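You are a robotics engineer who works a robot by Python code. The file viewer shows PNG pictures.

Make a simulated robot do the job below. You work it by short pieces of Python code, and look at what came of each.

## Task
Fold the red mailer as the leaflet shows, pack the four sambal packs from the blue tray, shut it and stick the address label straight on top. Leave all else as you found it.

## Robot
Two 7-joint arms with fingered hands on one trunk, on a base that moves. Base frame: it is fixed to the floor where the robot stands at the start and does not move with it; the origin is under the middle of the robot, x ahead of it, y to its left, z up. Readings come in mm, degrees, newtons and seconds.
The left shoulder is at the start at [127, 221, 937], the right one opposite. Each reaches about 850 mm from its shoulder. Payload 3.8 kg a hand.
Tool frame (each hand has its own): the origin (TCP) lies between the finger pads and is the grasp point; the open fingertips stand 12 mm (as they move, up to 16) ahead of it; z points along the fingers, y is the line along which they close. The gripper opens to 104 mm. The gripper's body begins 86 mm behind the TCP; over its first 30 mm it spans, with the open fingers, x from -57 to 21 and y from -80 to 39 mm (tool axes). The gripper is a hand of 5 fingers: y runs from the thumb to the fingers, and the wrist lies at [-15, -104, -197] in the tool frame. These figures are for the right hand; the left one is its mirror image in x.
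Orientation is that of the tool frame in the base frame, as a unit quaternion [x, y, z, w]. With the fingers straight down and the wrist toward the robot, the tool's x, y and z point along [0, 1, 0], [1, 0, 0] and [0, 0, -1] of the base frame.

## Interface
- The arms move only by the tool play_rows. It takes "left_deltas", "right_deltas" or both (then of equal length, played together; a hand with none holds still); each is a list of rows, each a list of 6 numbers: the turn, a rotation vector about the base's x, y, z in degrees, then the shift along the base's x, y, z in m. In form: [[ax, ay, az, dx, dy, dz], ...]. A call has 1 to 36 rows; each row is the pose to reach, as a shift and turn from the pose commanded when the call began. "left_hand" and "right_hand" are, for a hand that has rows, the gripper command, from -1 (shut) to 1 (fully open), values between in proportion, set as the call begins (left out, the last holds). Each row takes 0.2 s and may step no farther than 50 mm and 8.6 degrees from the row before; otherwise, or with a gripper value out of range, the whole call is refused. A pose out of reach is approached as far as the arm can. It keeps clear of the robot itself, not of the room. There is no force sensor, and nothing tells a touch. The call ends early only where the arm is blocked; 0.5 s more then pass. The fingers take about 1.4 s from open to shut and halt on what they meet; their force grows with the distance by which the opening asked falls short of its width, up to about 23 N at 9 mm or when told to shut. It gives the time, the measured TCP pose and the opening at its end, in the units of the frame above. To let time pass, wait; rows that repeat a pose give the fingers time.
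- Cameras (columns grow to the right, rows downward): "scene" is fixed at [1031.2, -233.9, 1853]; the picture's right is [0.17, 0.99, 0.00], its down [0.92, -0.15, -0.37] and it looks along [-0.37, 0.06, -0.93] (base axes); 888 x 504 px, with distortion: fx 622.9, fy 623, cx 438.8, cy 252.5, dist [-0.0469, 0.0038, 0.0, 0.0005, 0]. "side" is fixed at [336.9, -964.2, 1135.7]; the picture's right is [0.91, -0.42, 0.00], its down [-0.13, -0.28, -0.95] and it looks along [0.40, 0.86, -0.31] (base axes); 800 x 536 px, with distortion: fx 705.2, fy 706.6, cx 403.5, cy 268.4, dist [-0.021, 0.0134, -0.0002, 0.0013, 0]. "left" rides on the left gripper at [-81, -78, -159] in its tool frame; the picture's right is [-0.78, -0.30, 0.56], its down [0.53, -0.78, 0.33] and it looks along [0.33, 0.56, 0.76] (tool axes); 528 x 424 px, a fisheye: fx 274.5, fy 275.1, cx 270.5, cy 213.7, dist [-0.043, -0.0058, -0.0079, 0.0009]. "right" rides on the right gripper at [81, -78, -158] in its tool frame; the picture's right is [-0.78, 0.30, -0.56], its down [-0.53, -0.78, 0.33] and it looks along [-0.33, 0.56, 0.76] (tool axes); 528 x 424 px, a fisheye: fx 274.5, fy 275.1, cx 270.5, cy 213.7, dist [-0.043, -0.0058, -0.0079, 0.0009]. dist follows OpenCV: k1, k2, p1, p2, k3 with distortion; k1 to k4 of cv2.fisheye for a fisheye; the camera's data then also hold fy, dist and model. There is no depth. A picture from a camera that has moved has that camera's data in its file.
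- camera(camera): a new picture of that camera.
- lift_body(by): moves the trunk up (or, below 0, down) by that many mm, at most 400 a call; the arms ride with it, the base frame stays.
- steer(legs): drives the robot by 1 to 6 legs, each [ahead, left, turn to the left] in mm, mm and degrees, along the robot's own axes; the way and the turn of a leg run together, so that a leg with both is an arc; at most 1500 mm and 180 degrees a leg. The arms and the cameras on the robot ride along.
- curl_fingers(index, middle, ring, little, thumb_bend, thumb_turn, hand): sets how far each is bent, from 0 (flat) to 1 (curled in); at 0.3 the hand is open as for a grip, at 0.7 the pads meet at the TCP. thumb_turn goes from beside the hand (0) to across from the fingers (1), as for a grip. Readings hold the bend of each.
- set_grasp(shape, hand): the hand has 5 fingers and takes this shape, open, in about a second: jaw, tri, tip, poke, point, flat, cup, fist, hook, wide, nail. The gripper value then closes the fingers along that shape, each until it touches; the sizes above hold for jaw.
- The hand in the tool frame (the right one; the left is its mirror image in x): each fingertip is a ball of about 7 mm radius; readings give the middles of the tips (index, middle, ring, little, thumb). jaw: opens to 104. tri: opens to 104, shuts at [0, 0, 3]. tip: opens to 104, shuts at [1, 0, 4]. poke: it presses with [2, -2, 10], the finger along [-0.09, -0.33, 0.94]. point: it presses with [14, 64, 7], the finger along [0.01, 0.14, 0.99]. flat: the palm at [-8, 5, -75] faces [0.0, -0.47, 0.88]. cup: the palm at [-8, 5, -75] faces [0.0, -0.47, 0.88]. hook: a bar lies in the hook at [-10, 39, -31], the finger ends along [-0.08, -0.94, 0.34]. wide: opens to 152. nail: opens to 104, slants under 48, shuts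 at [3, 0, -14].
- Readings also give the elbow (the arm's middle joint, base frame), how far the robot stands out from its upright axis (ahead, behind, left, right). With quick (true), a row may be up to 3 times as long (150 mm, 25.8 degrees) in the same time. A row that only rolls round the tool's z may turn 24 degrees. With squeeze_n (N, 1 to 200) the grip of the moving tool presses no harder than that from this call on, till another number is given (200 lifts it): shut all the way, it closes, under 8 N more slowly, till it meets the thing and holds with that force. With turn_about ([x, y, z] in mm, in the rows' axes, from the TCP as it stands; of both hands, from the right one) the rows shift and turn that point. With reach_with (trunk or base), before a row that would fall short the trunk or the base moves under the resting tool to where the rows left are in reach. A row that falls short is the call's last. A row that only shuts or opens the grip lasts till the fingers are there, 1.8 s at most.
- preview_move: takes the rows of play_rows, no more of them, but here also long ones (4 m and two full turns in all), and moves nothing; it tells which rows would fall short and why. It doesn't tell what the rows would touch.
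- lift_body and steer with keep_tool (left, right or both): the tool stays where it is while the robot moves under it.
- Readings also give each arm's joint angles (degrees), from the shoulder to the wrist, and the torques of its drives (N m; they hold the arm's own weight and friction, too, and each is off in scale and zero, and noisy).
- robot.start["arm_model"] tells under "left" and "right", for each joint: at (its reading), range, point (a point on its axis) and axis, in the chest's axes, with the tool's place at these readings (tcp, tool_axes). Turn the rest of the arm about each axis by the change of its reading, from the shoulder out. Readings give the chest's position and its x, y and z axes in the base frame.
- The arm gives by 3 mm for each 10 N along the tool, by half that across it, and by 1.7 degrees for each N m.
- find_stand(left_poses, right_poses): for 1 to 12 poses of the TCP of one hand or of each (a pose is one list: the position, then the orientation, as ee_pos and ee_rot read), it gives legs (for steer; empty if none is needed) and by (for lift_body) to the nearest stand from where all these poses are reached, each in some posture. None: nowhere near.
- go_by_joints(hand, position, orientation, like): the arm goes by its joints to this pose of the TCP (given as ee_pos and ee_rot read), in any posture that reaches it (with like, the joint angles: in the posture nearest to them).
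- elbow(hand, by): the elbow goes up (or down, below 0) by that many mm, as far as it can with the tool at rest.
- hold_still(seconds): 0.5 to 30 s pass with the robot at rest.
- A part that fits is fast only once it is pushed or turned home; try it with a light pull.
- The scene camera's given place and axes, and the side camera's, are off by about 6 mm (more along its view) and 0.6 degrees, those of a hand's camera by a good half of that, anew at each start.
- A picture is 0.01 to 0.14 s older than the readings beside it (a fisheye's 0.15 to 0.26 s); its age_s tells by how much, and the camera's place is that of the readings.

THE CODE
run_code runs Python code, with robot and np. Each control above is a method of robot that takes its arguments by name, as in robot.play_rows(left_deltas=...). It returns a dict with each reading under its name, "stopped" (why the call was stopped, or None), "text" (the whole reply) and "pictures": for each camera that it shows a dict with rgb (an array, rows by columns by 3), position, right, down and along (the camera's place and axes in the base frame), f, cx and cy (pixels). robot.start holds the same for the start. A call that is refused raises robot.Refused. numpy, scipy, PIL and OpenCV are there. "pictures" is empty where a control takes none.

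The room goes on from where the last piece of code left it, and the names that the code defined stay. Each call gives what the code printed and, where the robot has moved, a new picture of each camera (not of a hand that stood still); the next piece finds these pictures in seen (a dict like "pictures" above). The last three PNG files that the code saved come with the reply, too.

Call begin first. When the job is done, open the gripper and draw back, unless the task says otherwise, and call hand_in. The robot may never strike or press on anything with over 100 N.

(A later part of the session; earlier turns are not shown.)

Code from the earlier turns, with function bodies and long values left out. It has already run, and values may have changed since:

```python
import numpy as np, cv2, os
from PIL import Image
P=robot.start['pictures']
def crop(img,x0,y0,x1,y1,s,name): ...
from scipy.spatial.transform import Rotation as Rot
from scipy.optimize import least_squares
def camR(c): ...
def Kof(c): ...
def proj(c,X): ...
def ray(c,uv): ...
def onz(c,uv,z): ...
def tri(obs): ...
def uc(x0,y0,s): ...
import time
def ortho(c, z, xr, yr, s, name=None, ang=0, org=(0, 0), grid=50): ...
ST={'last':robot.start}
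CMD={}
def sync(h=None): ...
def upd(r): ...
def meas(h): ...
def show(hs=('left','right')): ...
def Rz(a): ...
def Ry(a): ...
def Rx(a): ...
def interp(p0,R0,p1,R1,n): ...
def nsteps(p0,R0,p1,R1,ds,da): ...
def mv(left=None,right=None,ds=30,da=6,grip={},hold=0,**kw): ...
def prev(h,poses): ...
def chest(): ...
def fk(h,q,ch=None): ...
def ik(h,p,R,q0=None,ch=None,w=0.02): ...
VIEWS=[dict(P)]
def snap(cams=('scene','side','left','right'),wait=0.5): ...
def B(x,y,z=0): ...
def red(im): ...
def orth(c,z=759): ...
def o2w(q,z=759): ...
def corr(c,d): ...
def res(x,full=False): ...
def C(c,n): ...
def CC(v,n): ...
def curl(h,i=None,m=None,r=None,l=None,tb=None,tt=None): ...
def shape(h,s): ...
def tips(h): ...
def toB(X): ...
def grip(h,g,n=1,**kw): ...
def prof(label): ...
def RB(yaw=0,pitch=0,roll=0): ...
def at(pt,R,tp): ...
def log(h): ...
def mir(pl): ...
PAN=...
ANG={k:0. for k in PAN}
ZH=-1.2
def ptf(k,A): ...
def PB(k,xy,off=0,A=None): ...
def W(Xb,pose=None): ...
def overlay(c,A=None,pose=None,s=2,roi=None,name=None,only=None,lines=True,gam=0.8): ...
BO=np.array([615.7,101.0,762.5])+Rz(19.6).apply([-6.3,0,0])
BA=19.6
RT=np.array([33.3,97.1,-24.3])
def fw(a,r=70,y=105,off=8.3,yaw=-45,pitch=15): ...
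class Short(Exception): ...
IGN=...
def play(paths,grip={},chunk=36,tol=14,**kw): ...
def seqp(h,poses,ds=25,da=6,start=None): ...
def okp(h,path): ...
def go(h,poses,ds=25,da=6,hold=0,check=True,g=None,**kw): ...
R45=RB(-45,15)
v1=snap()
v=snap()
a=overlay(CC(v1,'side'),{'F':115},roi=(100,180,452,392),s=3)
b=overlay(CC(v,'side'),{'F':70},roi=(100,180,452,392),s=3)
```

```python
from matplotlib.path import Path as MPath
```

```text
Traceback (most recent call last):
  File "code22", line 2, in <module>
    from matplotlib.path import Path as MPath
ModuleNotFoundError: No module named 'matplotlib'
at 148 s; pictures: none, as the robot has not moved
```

```python
from scipy.ndimage import map_coordinates
def inpoly(pl,q):
    pl=np.array(pl,float); ins=np.zeros(len(q),bool)
    for (x0,y0),(x1,y1) in zip(pl,np.roll(pl,-1,0)):
        if y0!=y1: ins^=((y0>q[:,1])!=(y1>q[:,1]))&(q[:,0]<(x1-x0)*(q[:,1]-y0)/(y1-y0)+x0)
    return ins
def is_crease(k,a,b):
    for kk,(par,p,ax,_) in PAN.items():
        if par is None or (kk!=k and par!=k): continue
        i=0 if ax[0]==0 else 1
        if abs(a[i]-p[i])<.1 and abs(b[i]-p[i])<.1: return True
    return False
EDG={}
for k,vv in PAN.items():
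    pl=np.array(vv[3],float); L=[];T=[]
    for a,b in zip(pl,np.roll(pl,-1,0)):
        if is_crease(k,a,b): continue
        n=int(np.linalg.norm(b-a)/6)
        for i in range(n): L.append(a+(b-a)*(i+.5)/n);T.append((b-a)/np.linalg.norm(b-a))
    if L: EDG[k]=(np.array(L),np.array(T))
def visible(c,Xb,k0,A,pose):
    o,a=pose; cb=Rz(-a).apply(c['position']-o); vis=np.ones(len(Xb),bool)
    for k,vv in PAN.items():
        if k==k0: continue
        R,t=ptf(k,A); cl=(cb-t)@R; Xl=(Xb-t)@R
        d=(ZH-cl[2])/(Xl[:,2]-cl[2]+1e-9); q=cl+(Xl-cl)*d[:,None]
        vis&=~((d>0)&((1-d)*np.linalg.norm(Xl-cl,axis=1)>4)&inpoly(vv[3],q[:,:2]))
    return vis
def fit(v,free=(),cams=('scene','side','left','right'),fpose=True,rng=(10,6,4,3),only=None,picks=(),commit=True):
    global BO,BA
    A=dict(ANG); x=np.r_[BO[:2],BA,[A[k] for k in free]]; x0=x.copy()
    def un(x): return {**A,**dict(zip(free,x[3:]))},(np.array([x[0],x[1],BO[2]]),x[2])
    CS={n:CC(v,n) for n in cams if n in v}; IM={}
    for n,c in CS.items():
        f=cv2.GaussianBlur(c['rgb'].astype(np.float32),(0,0),0.7)+4; IM[n]=((f[...,0]-f[...,1])/f.sum(-1),np.log(f.sum(-1)),f[...,2]/f[...,1])
    for rg in rng:
        Aa,pose=un(x); M=[]
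        for n,c in CS.items():
            for k,(L,T) in EDG.items():
                if only and k not in only: continue
                Xb=np.atleast_2d(PB(k,L,0,Aa)); uv=proj(c,W(Xb,pose)); t=proj(c,W(np.atleast_2d(PB(k,L+T,0,Aa)),pose))-uv
                t/=np.linalg.norm(t,axis=1)[:,None]+1e-9; nn=np.c_[-t[:,1],t[:,0]]
                H,Wd=c['rgb'].shape[:2]; ok=visible(c,Xb,k,Aa,pose)&(uv[:,0]>8)&(uv[:,0]<Wd-8)&(uv[:,1]>8)&(uv[:,1]<H-8)&(((W(Xb,pose)-c['position'])@c['along'])>20)
                if c['model']=='fisheye': ok&=np.hypot(uv[:,0]-270,uv[:,1]-213)<275
                if not ok.any(): continue
                ss=np.arange(-rg-2,rg+2.01,.5); q=uv[ok][:,None]+nn[ok][:,None]*ss[None,:,None]
                r_,l_=[map_coordinates(IM[n][i],[q[...,1],q[...,0]],order=1,mode='nearest') for i in (0,1)]
                g=np.abs(r_[:,6:-2]-r_[:,2:-6])*5+np.abs(l_[:,6:-2]-l_[:,2:-6])*0.7
                g*=(np.maximum(r_[:,8:],r_[:,:-8])>0.24); g*=np.exp(-.5*(ss[4:-4]/rg)**2)
                j=g.argmax(1); good=(g.max(1)>0.2)&(j>0)&(j<g.shape[1]-1)
                if good.any(): M.append((n,k,L[ok][good],uv[ok][good]+nn[ok][good]*ss[4:-4][j[good]][:,None],nn[ok][good]))
        def rs(x):
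            Aa,pose=un(x)
            o=[((proj(CS[n],W(np.atleast_2d(PB(k,L,0,Aa)),pose))-u)*nn).sum(1)*(1 if n in('scene','side') else .6) for n,k,L,u,nn in M]
            o+=[(proj(CC(v,n),W(PB(k,L,0,Aa),pose))[0]-u)*3 for n,k,L,u in picks]
            return np.concatenate(o+[(x[:3]-x0[:3])*(0.02 if fpose else 100),(x[3:]-x0[3:])*0.01])
        s=least_squares(rs,x,loss='cauchy',f_scale=max(1,rg/4)); x=s.x
    Aa,pose=un(x)
    cnt={k:int(sum(len(m[2]) for m in M if m[1]==k)) for k in free}
    print('fit: d',Rz(-BA).apply(pose[0]-BO)[:2],'BO',pose[0][:2],'BA %.1f'%pose[1],{k:round(float(Aa[k]),1) for k in free},cnt,'med %.2f'%np.median(np.abs(s.fun)))
    if commit: BO,BA=pose; ANG.update(Aa)
    return Aa,pose
t=time.time()
ANG['F']=112; fit(v1,['F'],commit=False); ANG['F']=73; fit(v,['F']); print(time.time()-t)
a=overlay(CC(v,'right'),s=1.5); b=overlay(CC(v,'scene'),roi=(400,130,796,460),s=2)
Image.fromarray(np.vstack([a,b])).save('a.png')
```

```text
fit: d [2.1 2.2] BO [611.  101.7] BA 18.7 {'F': 112.7} {'F': 137} med 0.48
fit: d [2.8 2.3] BO [611.7 102. ] BA 18.7 {'F': 76.4} {'F': 146} med 0.52
3.3171193599700928
at 148 s; pictures: a.png
```

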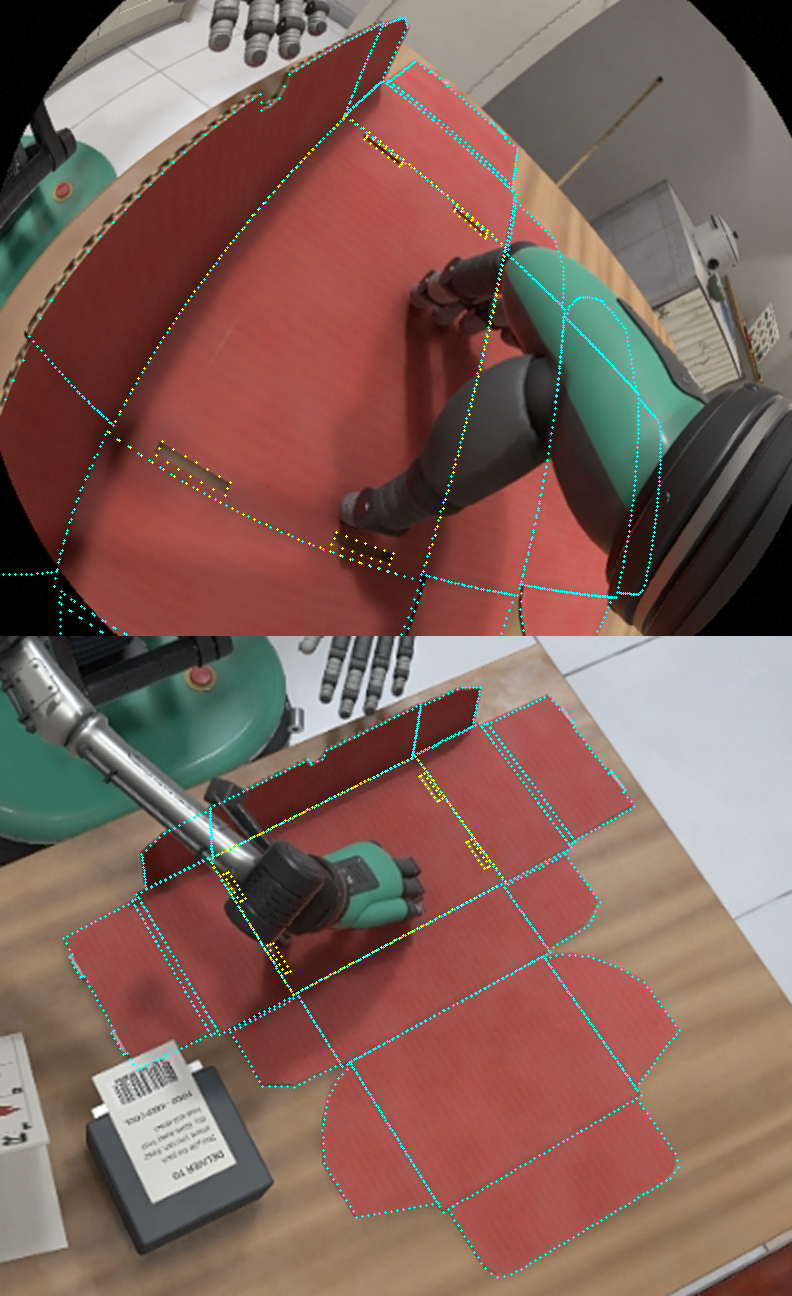

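```python
go('right',[(B(25,-40,20),RB(90,0)),(B(42,-35,20),RB(90,0)),(B(42,-35,2),RB(90,0))],ds=8)
v=snap(wait=10); fit(v,['F'])
def fwseq(angs,**k): go('left',[fw(a,r=60,y=70) for a in angs],ds=10,hold=2,**k)
fwseq((60,75,90,100,115)); v=snap(wait=20); ANG['F']=112; fit(v,['F'])
fwseq((100,80,60)); v=snap(); ANG['F']=78; fit(v,['F'])
```

```text
fit: d [0.1 0.5] BO [611.6 102.5] BA 18.6 {'F': 76.1} {'F': 140} med 0.51
fit: d [0.2 0.3] BO [611.7 102.9] BA 18.2 {'F': 115.8} {'F': 130} med 0.44
fit: d [0.5 0.1] BO [612.1 103.1] BA 18.1 {'F': 89.9} {'F': 139} med 0.51
at 193 s; pictures: scene, right, left, side
```

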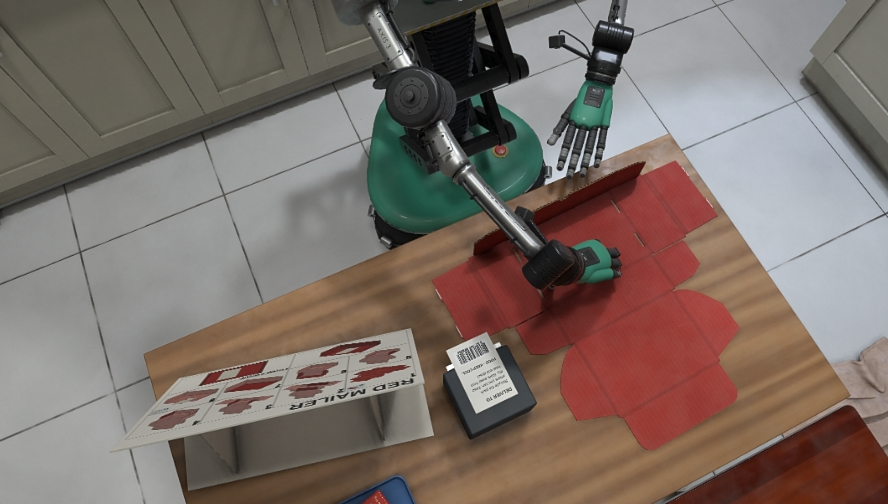

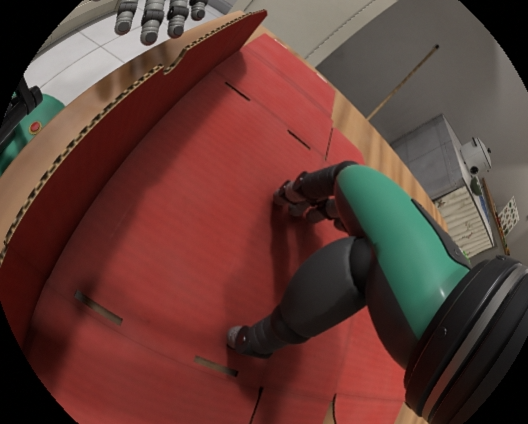

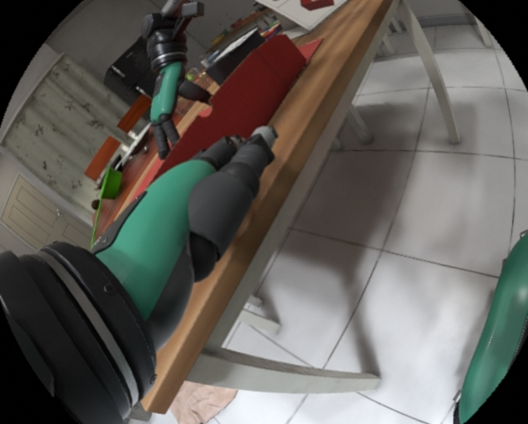

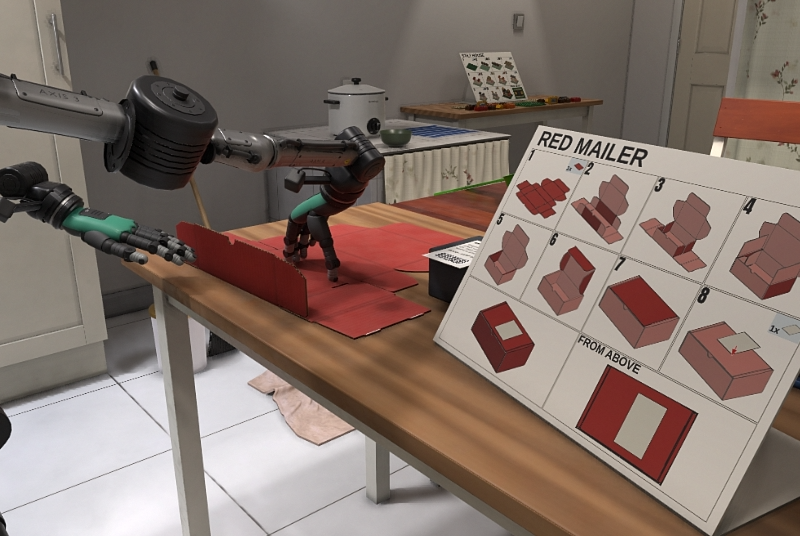

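```python
go('left',[at(B(-140,110,70),R45,RT),at(B(-90,200,130),RB(-45,10),RT),at(B(20,230,170),RB(-45,5),RT)])
go('right',[(B(42,-35,130),RB(90,0)),(B(0,-110,150),RB(60,5))])
r=upd(robot.steer(legs=[[100,0,0]])); upd(robot.hold_still(seconds=.5)); sync(); show()
print(ST['last']['robot x, y, heading'],toB([*ST['last']['robot x, y, heading'][:2],0]))
FTL=np.array([0,.82,.57]);FTL/=np.linalg.norm(FTL); NTL=np.array([0,-FTL[2],FTL[1]])
def Rfn(f,n,ft=FTL,nt=NTL):
    f=np.array(f,float);f/=np.linalg.norm(f);n=np.array(n,float);n-=f*(f@n);n/=np.linalg.norm(n)
    M=np.c_[f,n,np.cross(f,n)]@np.c_[ft,nt,np.cross(ft,nt)].T
    return Rz(BA)*Rot.from_matrix(M)
def dirv(yaw,slope): return np.array([np.cos(np.radians(yaw))*np.cos(np.radians(slope)),np.sin(np.radians(yaw))*np.cos(np.radians(slope)),-np.sin(np.radians(slope))])
def tryik(h,ts,q=None):
    for t in ts:
        q,e=ik(h,*t,q0=q); J=fk(h,q)[2]; print(q.round(0),'e%.1f'%e,'elb',toB(J[3][0]).round(0),'wr',toB(J[5][0]).round(0),'d%.0f'%np.linalg.norm(J[5][0]-J[1][0]))
MT=np.array([11.2,106,-20.])
ts=[at(B(120,200,100),Rfn(dirv(-80,20),n),MT) for n in ([0,0,-1],[-1,0,-1],[-1,0,0],[-1,0,1],[0,0,1])]+[at(B(120,200,5),Rfn(dirv(-80,20),[0,0,1]),MT),at(B(120,90,5),Rfn(dirv(-80,20),[0,0,1]),MT),at(B(86,70,50),Rfn(dirv(-90,10),[-1,0,0]),MT),at(B(60,70,50),Rfn(dirv(-90,10),[-1,0,-.5]),MT)]
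tryik('left',ts)
```

```text
left p [558.3 368.3 896.9] err [0. 0. 0.] rerr [0. 0. 0.] w 96.3 q [ 34.  65. -18. 111.  82. -65. -16.] elb [ 137.  475. 1010.]
right p [744.4  28.3 912.9] err [0. 0. 0.] rerr [0. 0. 0.] w 101.7 q [ 75.  42. -58.  86.  89. -65. -28.] elb [ 514. -335. 1035.]
[138.7, -26.3, 16.3] [-490.2   24.3 -762.5]
[ 50.  41. -22.  63.  96. -87. -79.] e0.0 elb [-247.  420.  201.] wr [ 81. 446. 218.] d560
[ 55.  39. -24.  54. 102. -99. -41.] e0.0 elb [-230.  409.  210.] wr [ 97. 452. 208.] d579
[  57.   37.  -24.   49.  112. -105.   -2.] e0.0 elb [-223.  401.  210.] wr [100. 459. 192.] d589
[  53.   37.  -22.   50.  124. -100.   43.] e0.0 elb [-233.  404.  201.] wr [ 90. 463. 175.] d587
[ 48.  41. -23.  58. 134. -84.  90.] e0.0 elb [-256.  420.  192.] wr [ 70. 461. 170.] d570
[ 51.  32. -26.  36. 131. -91.  74.] e0.0 elb [-231.  382.  184.] wr [ 70. 461.  75.] d608
[ 44.  28. -28.  55. 129. -74.  81.] e0.0 elb [-250.  364.  152.] wr [ 70. 351.  75.] d578
[  56.   23.  -33.   40.  116. -103.  -11.] e0.0 elb [-206.  337.  182.] wr [111. 340.  94.] d603
[ 47.  29. -31.  57. 112. -97. -31.] e0.0 elb [-238.  365.  163.] wr [ 85. 338. 105.] d574
at 204 s; pictures: scene, right, left, side
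```

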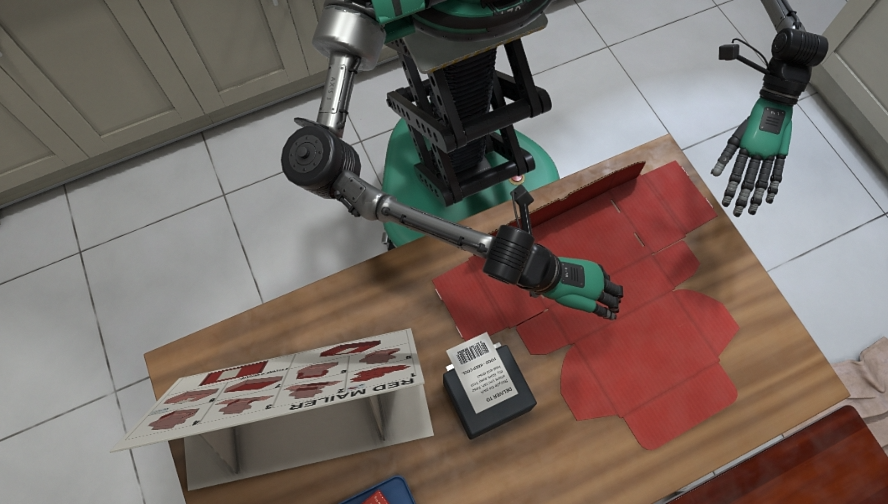

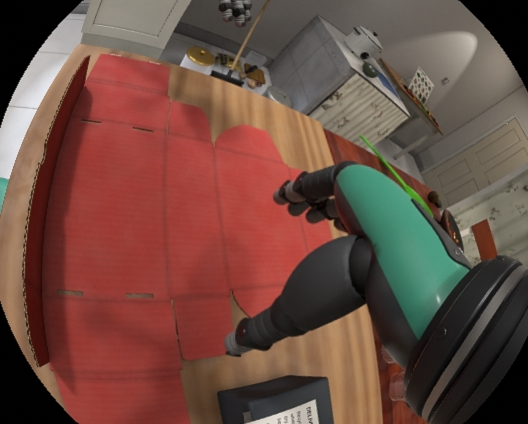

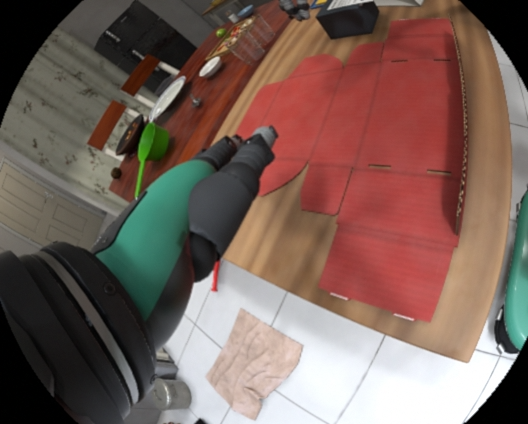

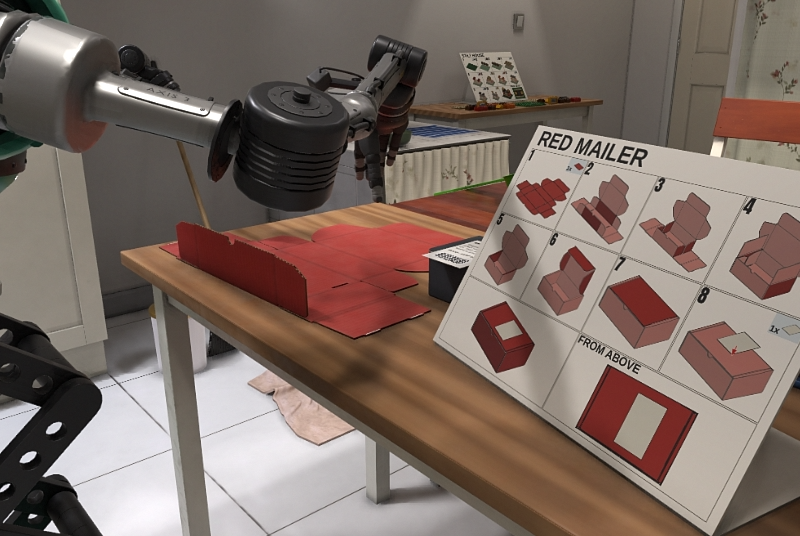

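```python
v=snap(); fit(v,['F'])
shape('right','jaw'); curl('right',.45,.45,.45,.45,0,0); upd(robot.hold_still(seconds=1.5)); print(ST['last']['right_fingertips'])
FP=np.array([-10.5,39.5,3.8])
go('right',[at(B(5,-10,120),RB(20,0),FP)]); show('right')
go('left',[at(B(120,215,110),Rfn(dirv(-80,20),n),MT) for n in ([0,0,-1],[-1,0,-1],[-1,0,0],[-1,0,1],[0,0,1])]); show('left')
go('right',[at(B(5,-10,20),RB(20,0),FP)]); go('right',[at(B(5,-10,-2),RB(20,0),FP)],ds=7,hold=1); log('right')
print(toB(tips('left')))
```

```text
fit: d [-0.7  0.1] BO [611.4 103. ] BA 18.2 {'F': 90.6} {'F': 142} med 0.48
[[6.2, 40.1, 4.6], [-11.5, 39.7, 4.1], [-26.1, 40.1, 0.3], [-41.7, 42.5, -11.4], [91.7, -63.6, -50.9]]
right p [579.   78.9 885.5] err [-2.8  0.  -0.8] rerr [-0.2  0.1 -0.1] w 147.0 q [ 71.  40. -69. 126.  42. -83.  56.] elb [ 512. -321. 1012.]
left p [645.4 389.8 970.1] err [-1.6  0.3 -0.5] rerr [-0. -0. -0.] w 96.3 q [ 49.  43. -23.  58. 135. -85.  90.] elb [234. 430. 962.]
cmd [-35.7 -13.6   1.8] err [2.9 1.4 8.6] tipz [ 6.9  7.7 11.3 25.4 98.4] ft [  5.6  38.7   4.7 -10.9  38.1   3.9 106.7 -47.  -89.1] tq [ 4.5  4.7  0.7 -0.7  0.5 -0.5 -0.1]
[[140.4 228.7 117.9]
 [119.3 216.6 110.9]
 [ 96.5 219.6 115.1]
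 [ 71.  238.6 125.7]
 [162.1 274.2 136.8]]
at 223 s; pictures: scene, right, left, side
```

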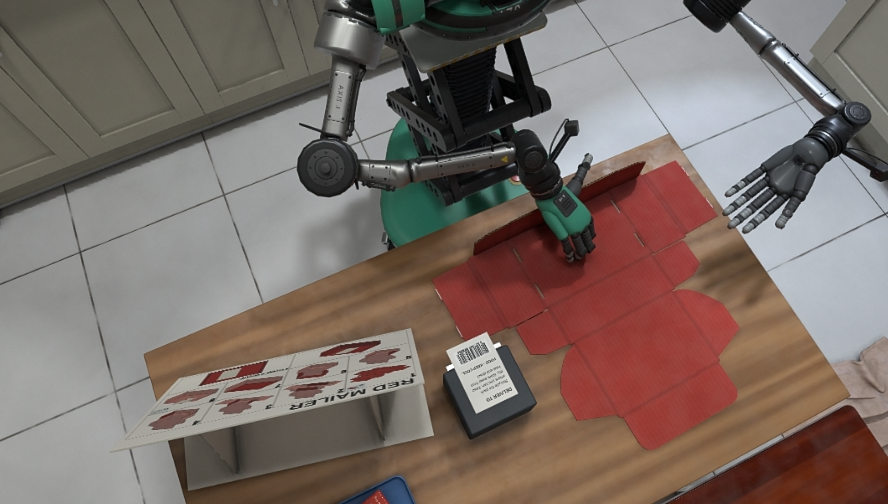

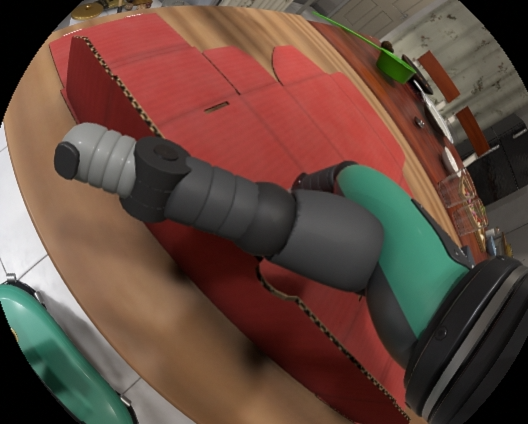

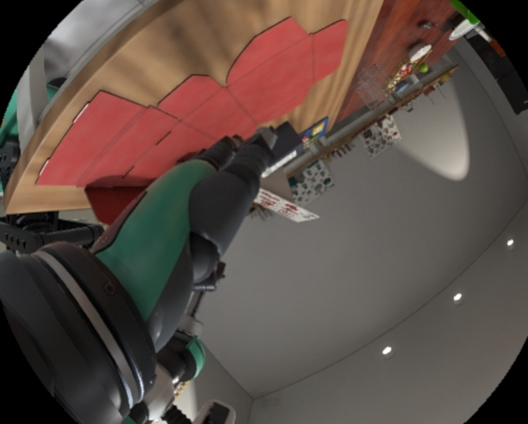

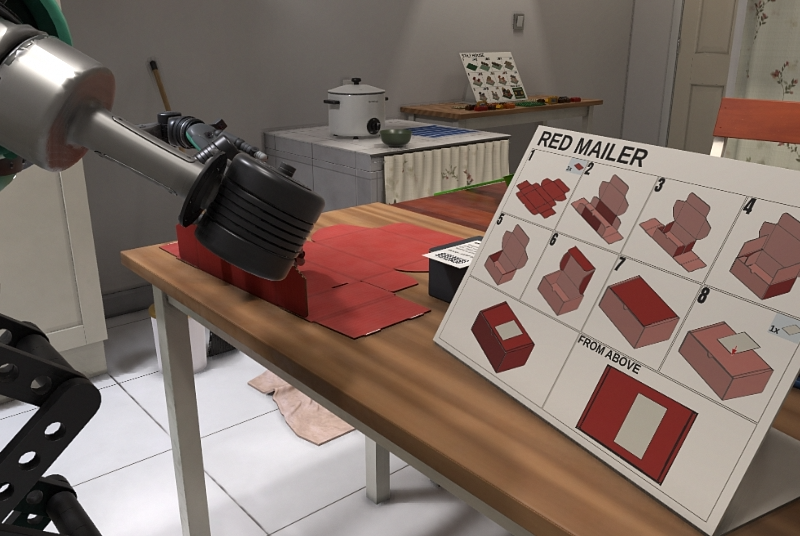

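```python
RU=Rfn(dirv(-82,20),[0,0,1])
go('left',[at(B(120,208,25),RU,MT)])
for z in [12,8,6,4,2,0]:
    go('left',[at(B(120,208,z),RU,MT)],ds=8,hold=1,check=False); log('left')
```

```text
cmd [124.9 253.9 110.1] err [-0.3  1.7  1.5] tipz [19.9 12.8 17.1 27.7 38.9] ft [-11.6  95.5 -23.8  11.2 105.9 -21.1 -41.   56.4 -46.5] tq [11.   3.9  5.   5.9  0.8 -0.4 -0. ]
cmd [124.9 253.9 106.1] err [-0.3 -0.3  1.7] tipz [16.   8.9 13.2 23.9 35.1] ft [-11.6  95.5 -23.8  11.2 105.9 -21.1 -41.   56.4 -46.5] tq [ 9.8  5.3  5.   6.3  0.9 -0.3  0. ]
cmd [124.9 253.9 104.1] err [-2.6  0.   1.3] tipz [13.7  6.6 10.9 21.5 32.7] ft [-11.6  95.5 -23.8  11.2 105.9 -21.1 -41.   56.4 -46.5] tq [10.4  4.1  4.1  6.3  0.8 -0.3 -0. ]
cmd [124.9 253.9 102.1] err [-2.   0.2  1.1] tipz [11.5  4.4  8.7 19.3 30.5] ft [-11.6  95.5 -23.8  11.2 105.9 -21.1 -41.   56.4 -46.5] tq [10.4  4.   4.6  6.4  0.8 -0.3 -0. ]
cmd [124.9 253.9 100.1] err [-0.8 -0.   1. ] tipz [ 9.3  3.8  6.5 17.2 28.4] ft [-11.6  95.5 -23.8  11.6 105.7 -18.7 -41.   56.4 -46.5] tq [10.   3.9  4.4  6.3  0.8 -0.4 -0.1]
cmd [124.9 253.9  98.1] err [-0.2 -0.3  1.3] tipz [ 7.6  6.1  4.8 15.5 26.7] ft [-11.6  95.5 -23.8  10.6 103.1 -15.4 -41.   56.4 -46.5] tq [10.6  4.4  4.5  5.5  0.8 -0.4 -0. ]
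at 231 s; pictures: scene, left, side
```

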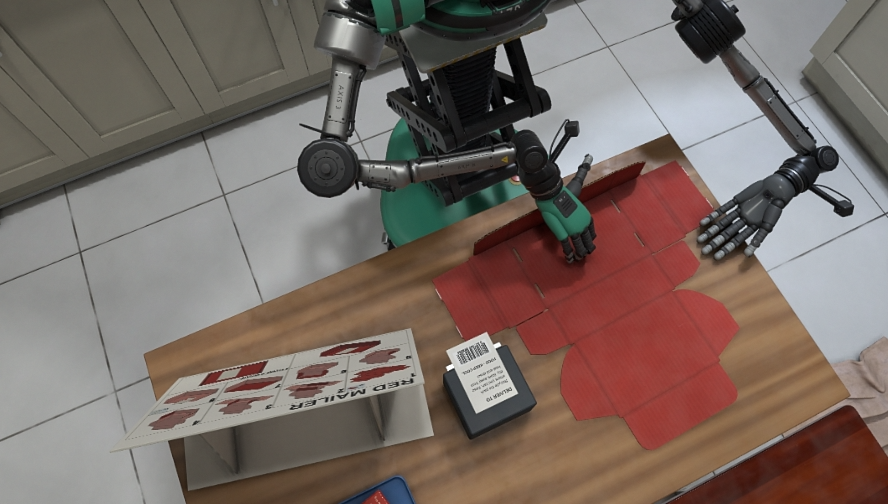

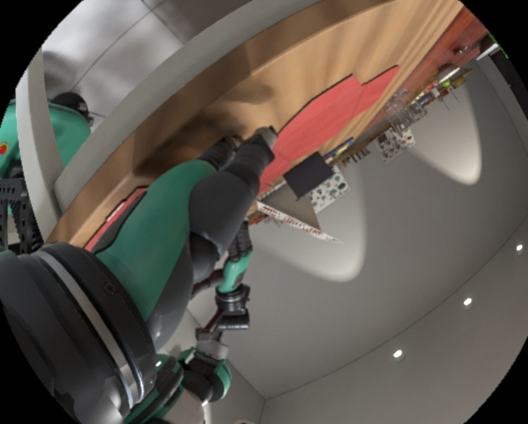

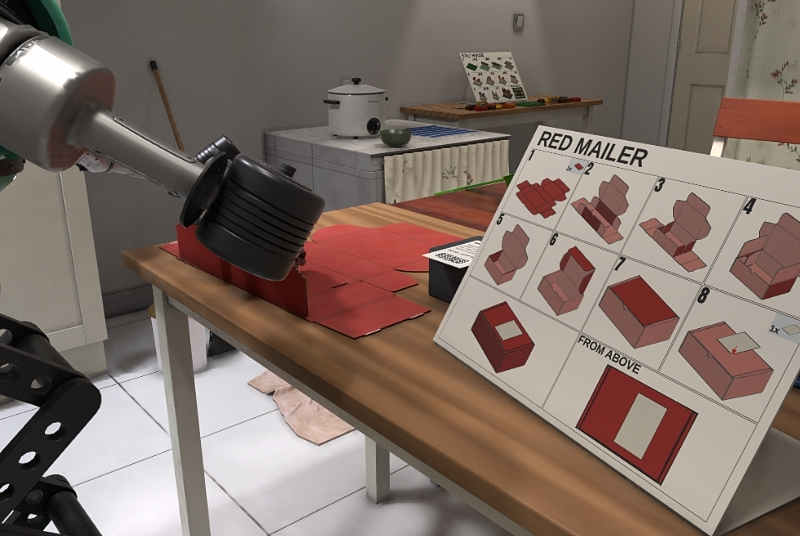

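```python
for y in [198,193,188,183,176]:
    go('left',[at(B(120,y,0),RU,MT)],ds=5,hold=1,check=False); print(toB(tips('left'))[:3].ravel(),Rz(-BA).apply(meas('left')[0]-CMD['left'][0]))
v=snap(); fit(v,['eKL','K'],commit=False)
a=overlay(CC(v,'scene'),roi=(620,180,800,310),s=5,lines=False); b=overlay(CC(v,'left'),roi=(170,60,350,190),s=5,lines=False)
Image.fromarray(np.vstack([a,b])).save('a.png')
```

```text
[139.9 212.2   8.1 119.  199.8   4.7  95.7 204.8   5.3] [-1.6  1.9  1.7]
[141.4 205.2   9.3 120.2 192.1   5.3  97.2 197.8   6.5] [-0.4 -0.   2.9]
[141.3 205.6   9.1 120.7 193.1   4.3  97.1 198.2   6.2] [-0.4  4.3  3.1]
[141.8 202.1  10.2 122.4 189.5   4.7  97.6 194.6   7.2] [-0.1  5.1  4.4]
[144.1 195.5  10.1 125.2 183.4   3.  100.  187.9   6.8] [1.6 5.5 4.2]
fit: d [-2.2 -5.1] BO [610.9  97.4] BA 15.9 {'eKL': 0.1, 'K': 0.5} {'eKL': 66, 'K': 0} med 0.50
at 235 s; pictures: scene, left, side, a.png
```

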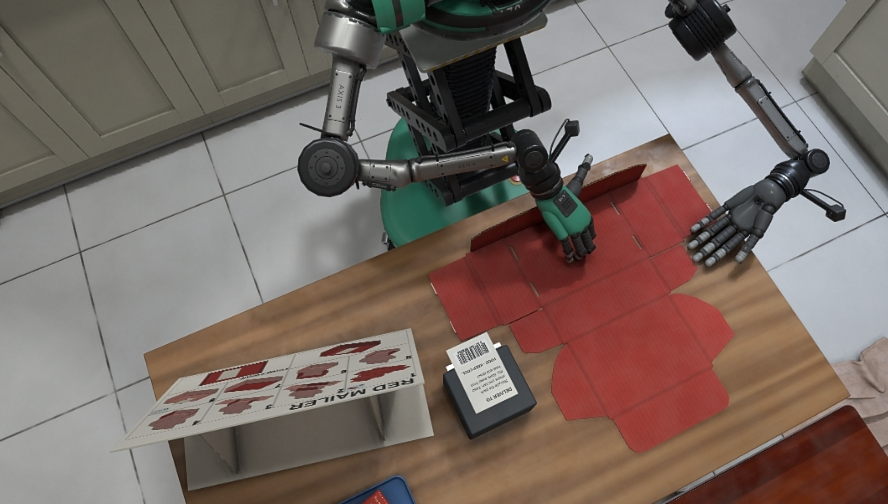

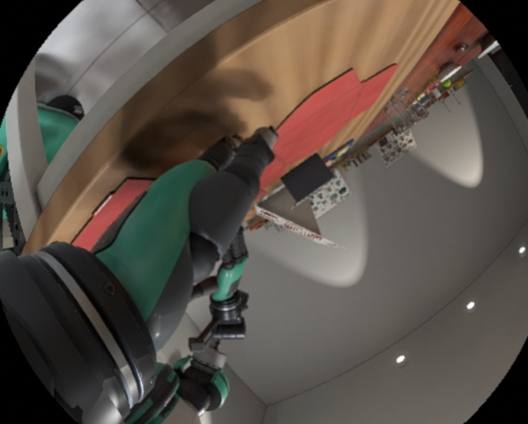

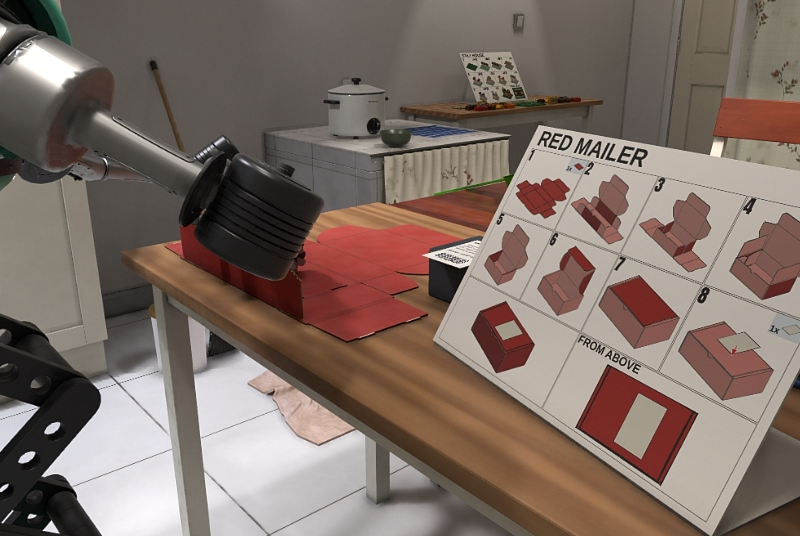

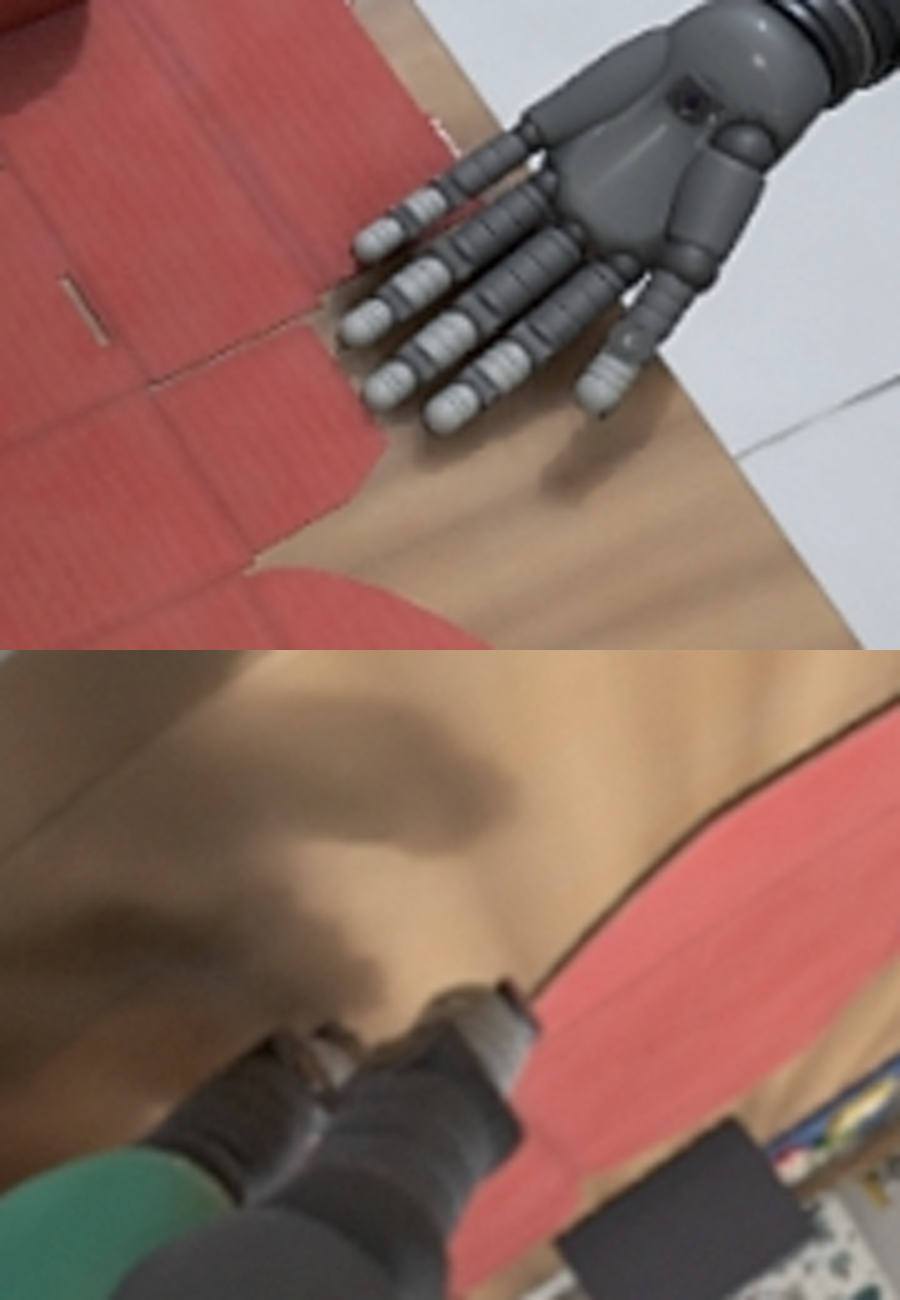

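```python
for y,z in [(176,4),(175,8),(174,13),(172,20)]:
    go('left',[at(B(120,y,z),RU,MT)],ds=3,hold=1,check=False); print(toB(tips('left'))[:3].ravel(),Rz(-BA).apply(meas('left')[0]-CMD['left'][0]))
v=snap(); fit(v,['eKL','K'],commit=False)
a=overlay(CC(v,'scene'),roi=(620,180,800,310),s=5,lines=False); b=overlay(CC(v,'left'),roi=(170,60,350,190),s=5,lines=False)
Image.fromarray(np.vstack([a,b])).save('a.png')
```

```text
[143.5 192.8  15.2 123.  181.4   4.3  99.4 185.   11.7] [0.3 3.2 5. ]
[144.9 193.8  15.3 124.4 182.4   4.4 100.9 186.   11.8] [1.8 4.7 1.3]
[142.7 191.8  18.8 119.1 182.2   3.3  98.6 184.   15.4] [-0.2  3.7 -0.2]
[140.8 191.7  24.4 120.7 180.4  15.8  96.7 184.2  21.3] [-1.2  4.4 -1. ]
fit: d [-2.1 -5.6] BO [611.2  97. ] BA 15.4 {'eKL': 12.6, 'K': 0.2} {'eKL': 59, 'K': 0} med 0.48
at 241 s; pictures: scene, left, side, a.png
```

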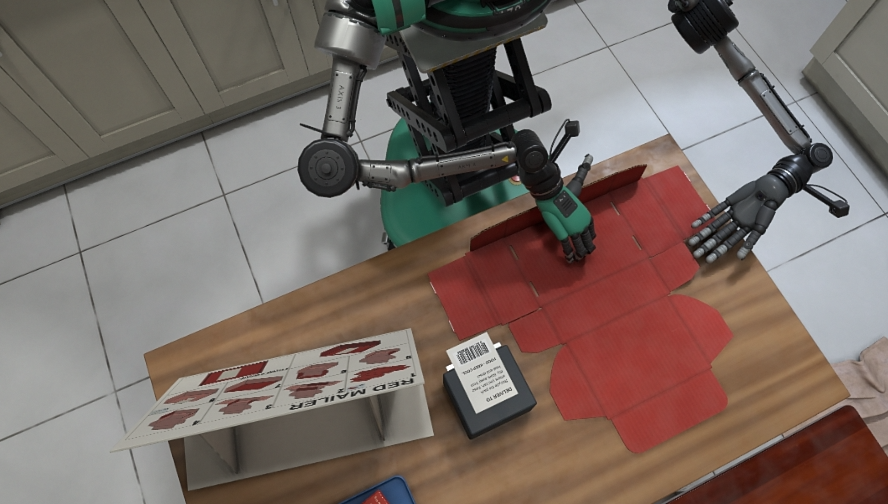

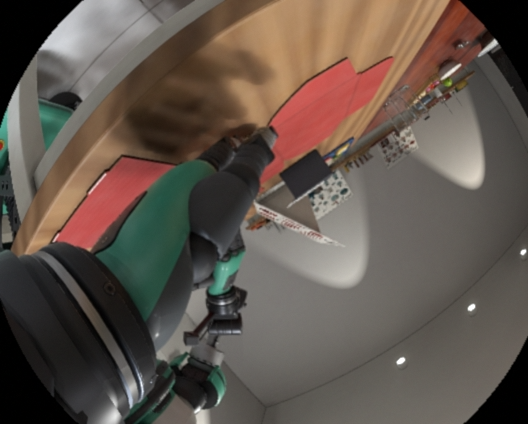

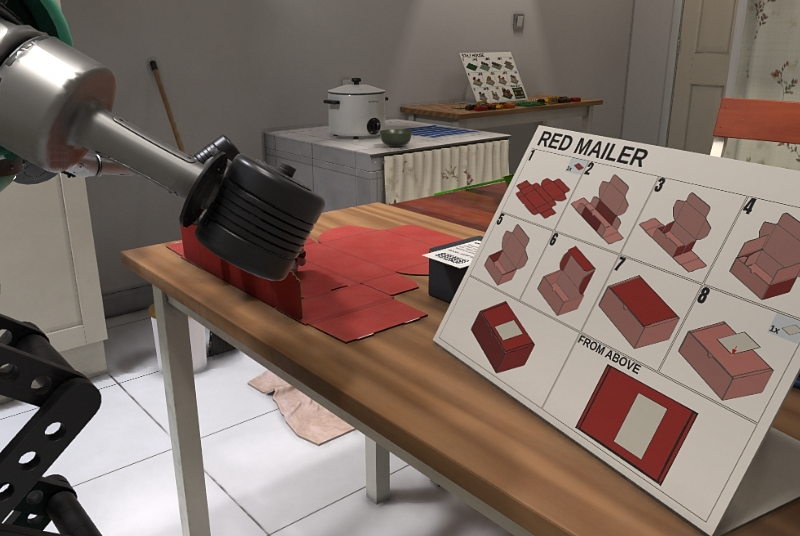

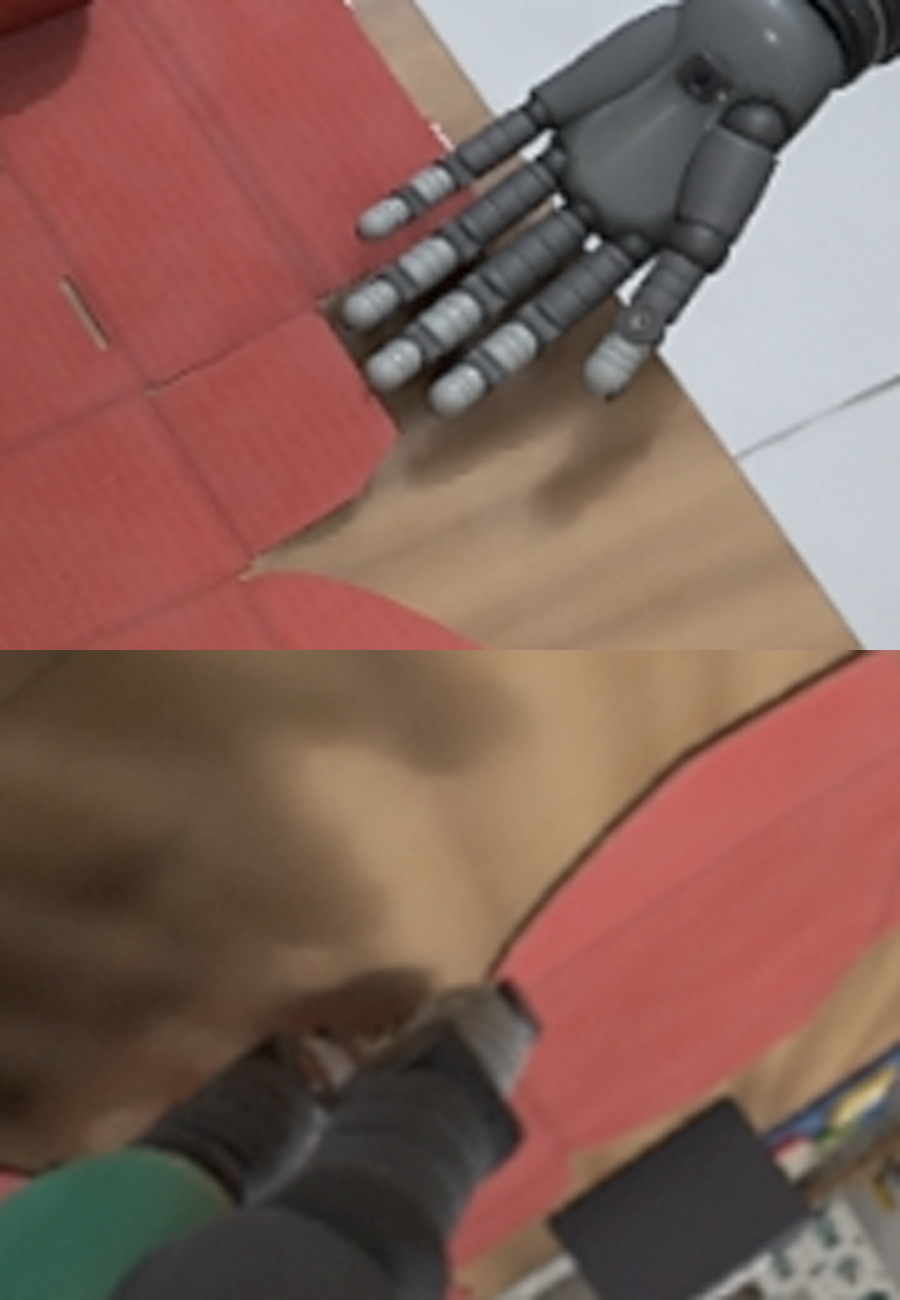

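```python
fit(v,['eKL'])
def tipcmd(h,tp): return toB(CMD[h][0]+CMD[h][1].apply(tp))
c0=tipcmd('left',MT); e0=PB('eKL',(115,187)); print(c0,e0)
go('left',[at(W(c0+PB('eKL',(115,187),0,{'eKL':a})-e0),CMD['left'][1],MT) for a in (20,27,34,41,48)],ds=4,hold=1); log('left')
v=snap(wait=8); ANG['eKL']=48; fit(v,['eKL','K'])
a=overlay(CC(v,'scene'),roi=(620,180,800,310),s=4); b=overlay(CC(v,'left'),roi=(150,60,330,190),s=4)
Image.fromarray(np.hstack([a,b])).save('a.png')
```

```text
fit: d [-2.1 -5.6] BO [611.2  97. ] BA 15.4 {'eKL': 12.7} {'eKL': 59} med 0.49
[113.3 183.3  20. ] [115.  185.2  14.6]
cmd [115.9 207.3 155.9] err [-0.7  3.2  3.9] tipz [67.9 62.6 65.  75.8 87.2] ft [-11.6  95.5 -23.8  10.2 105.  -19.2 -41.   56.4 -46.5] tq [ 8.6  2.7  4.9  6.1  0.5 -0.4  0.1]
fit: d [-0.1 -0.9] BO [611.3  96.1] BA 15.1 {'eKL': 52.1, 'K': 0.0} {'eKL': 84, 'K': 0} med 0.48
at 252 s; pictures: scene, left, side, a.png
```

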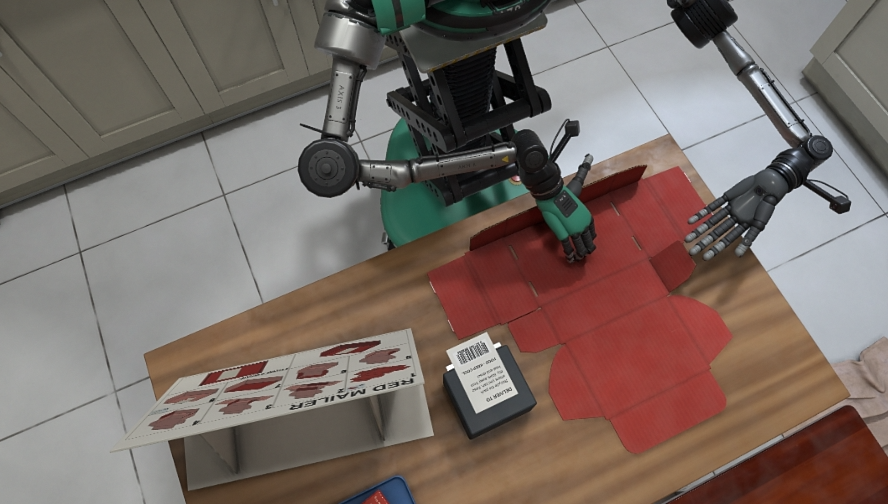

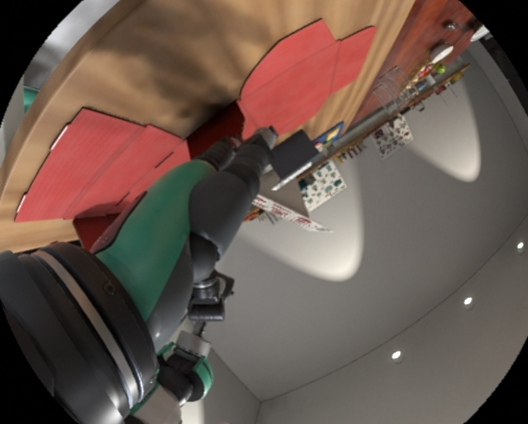

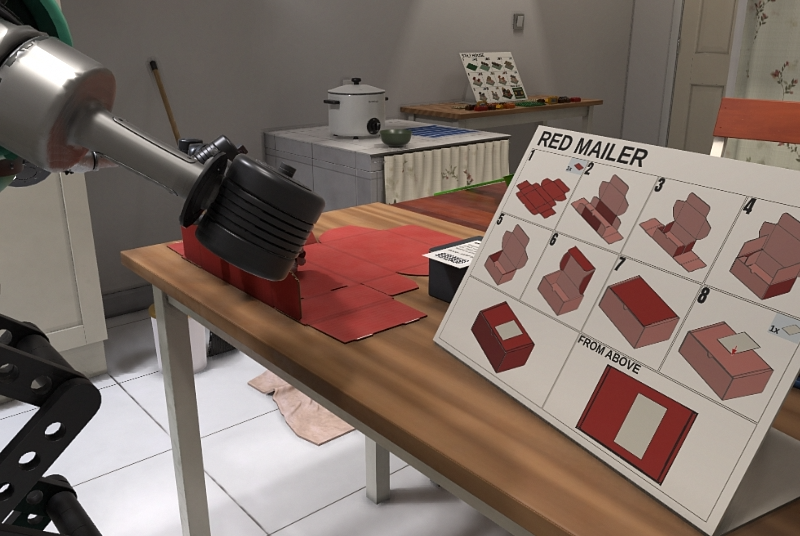

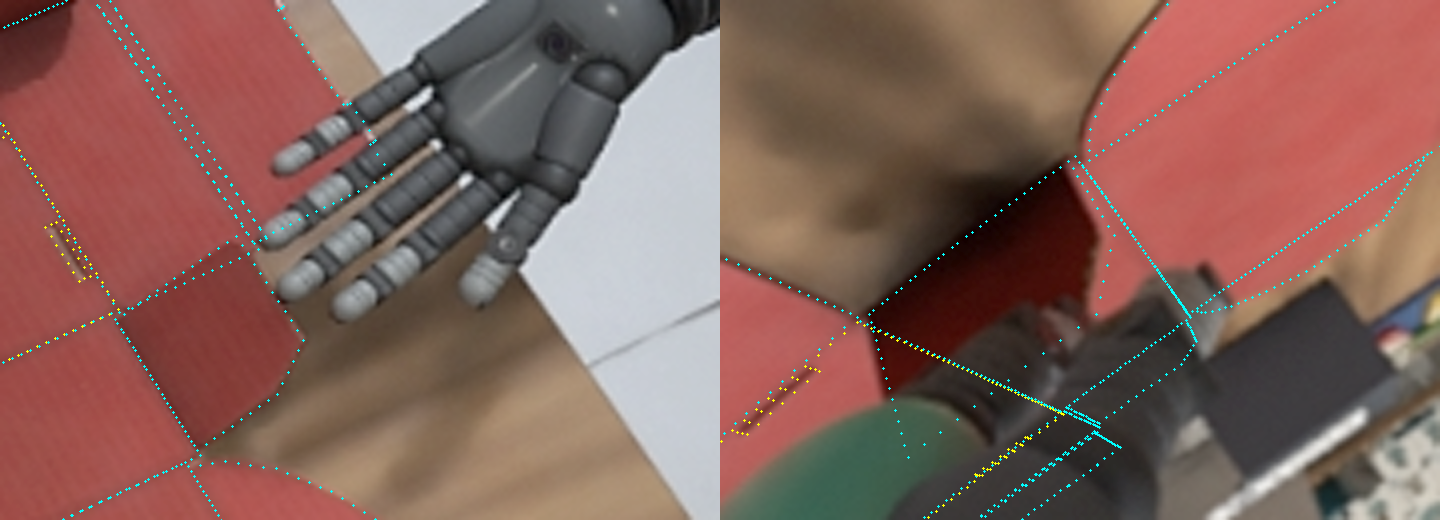

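```python
c0=tipcmd('left',MT)
RU=Rfn(dirv(-84,18),[0,0,1])
go('left',[at(W(c0+[0,25,5]),CMD['left'][1],MT),at(B(120,212,50),RU,MT),at(B(122,208,7),RU,MT)],ds=12,hold=1); log('left')
v=snap(); ANG['eKL']=22; fit(v,['eKL','K'])
```

```text
left hand would fall short: row 6, 7, 8, 9, 10 (row 6: the arm is stretched; short by 6.0 mm and 1.0 degrees; the last pose is in reach with the trunk moved by -100.0 mm; with reach_with the robot looks for a place from which the rows are in reach)
Traceback (most recent call last):
  File "code31", line 4, in <module>
    go('left',[at(W(c0+[0,25,5]),CMD['left'][1],MT),at(B(120,212,50),RU,MT),at(B(122,208,7),RU,MT)],ds=12,hold=1); log('left')
    ~~^^^^^^^^^^^^^^^^^^^^^^^^^^^^^^^^^^^^^^^^^^^^^^^^^^^^^^^^^^^^^^^^^^^^^^^^^^^^^^^^^^^^^^^^^^^^^^^^^^^^^^^^^^^
  File "code19", line 36, in go
    if check and not okp(h,path): raise Short('preview')
                                  ^^^^^^^^^^^^^^^^^^^^^^
Short: preview
at 252 s; pictures: scene, side
```

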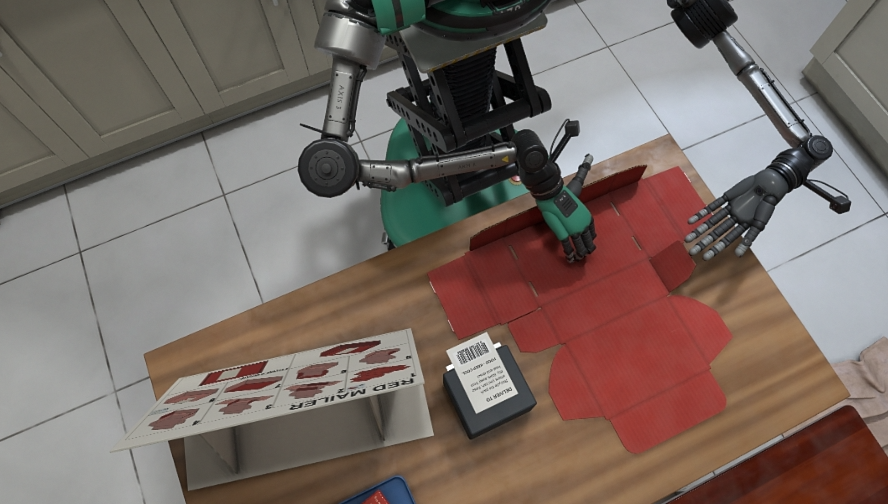

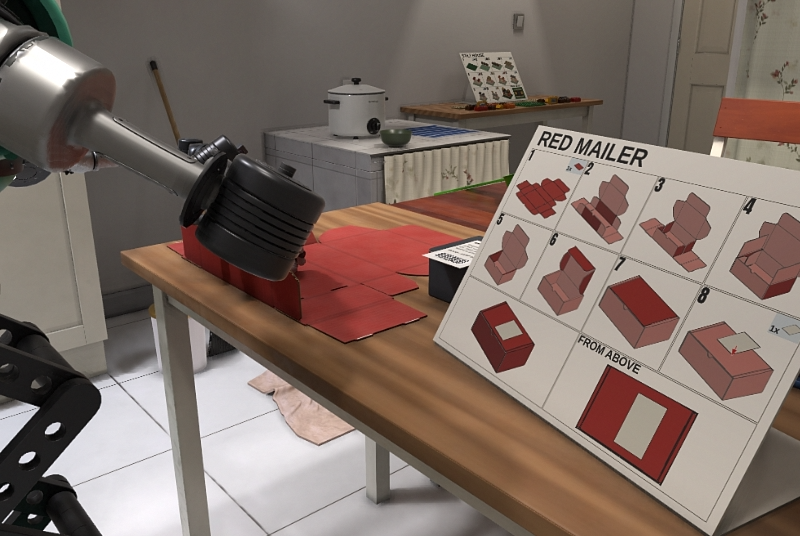

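```python
X,e=tri([(CC(v,'scene'),(455,195)),(CC(v,'side'),(80,397))]); print(toB(X),e)
print('rel robot',Rz(-16.3).apply(X-[138.7,-26.3,0]))
X0_=onz(C(P['scene'],'scene'),[(145,353),(667,134),(848,398)],759.5); print(X0_,toB(X0_))
a=overlay(C(P['scene'],'scene'),roi=(360,40,580,240),s=3,lines=False); b=overlay(C(VIEWS[1]['scene'],'scene'),roi=(360,40,580,240),s=3,lines=False)
Image.fromarray(np.hstack([a,b])).save('a.png')
```

```text
[-298.5 -107.7  -90.4] [array([  1.5, -27.6]), array([46.7, 15.1])]
rel robot [ 187.3 -116.7  672.1]
[[ 686.4 -716.9  759.5]
 [ 393.3  349.1  759.5]
 [ 970.7  505.4  759.5]] [[-139.5 -804.5   -3. ]
 [-144.6  301.    -3. ]
 [ 453.6  301.4   -3. ]]
at 252 s; pictures: a.png
```

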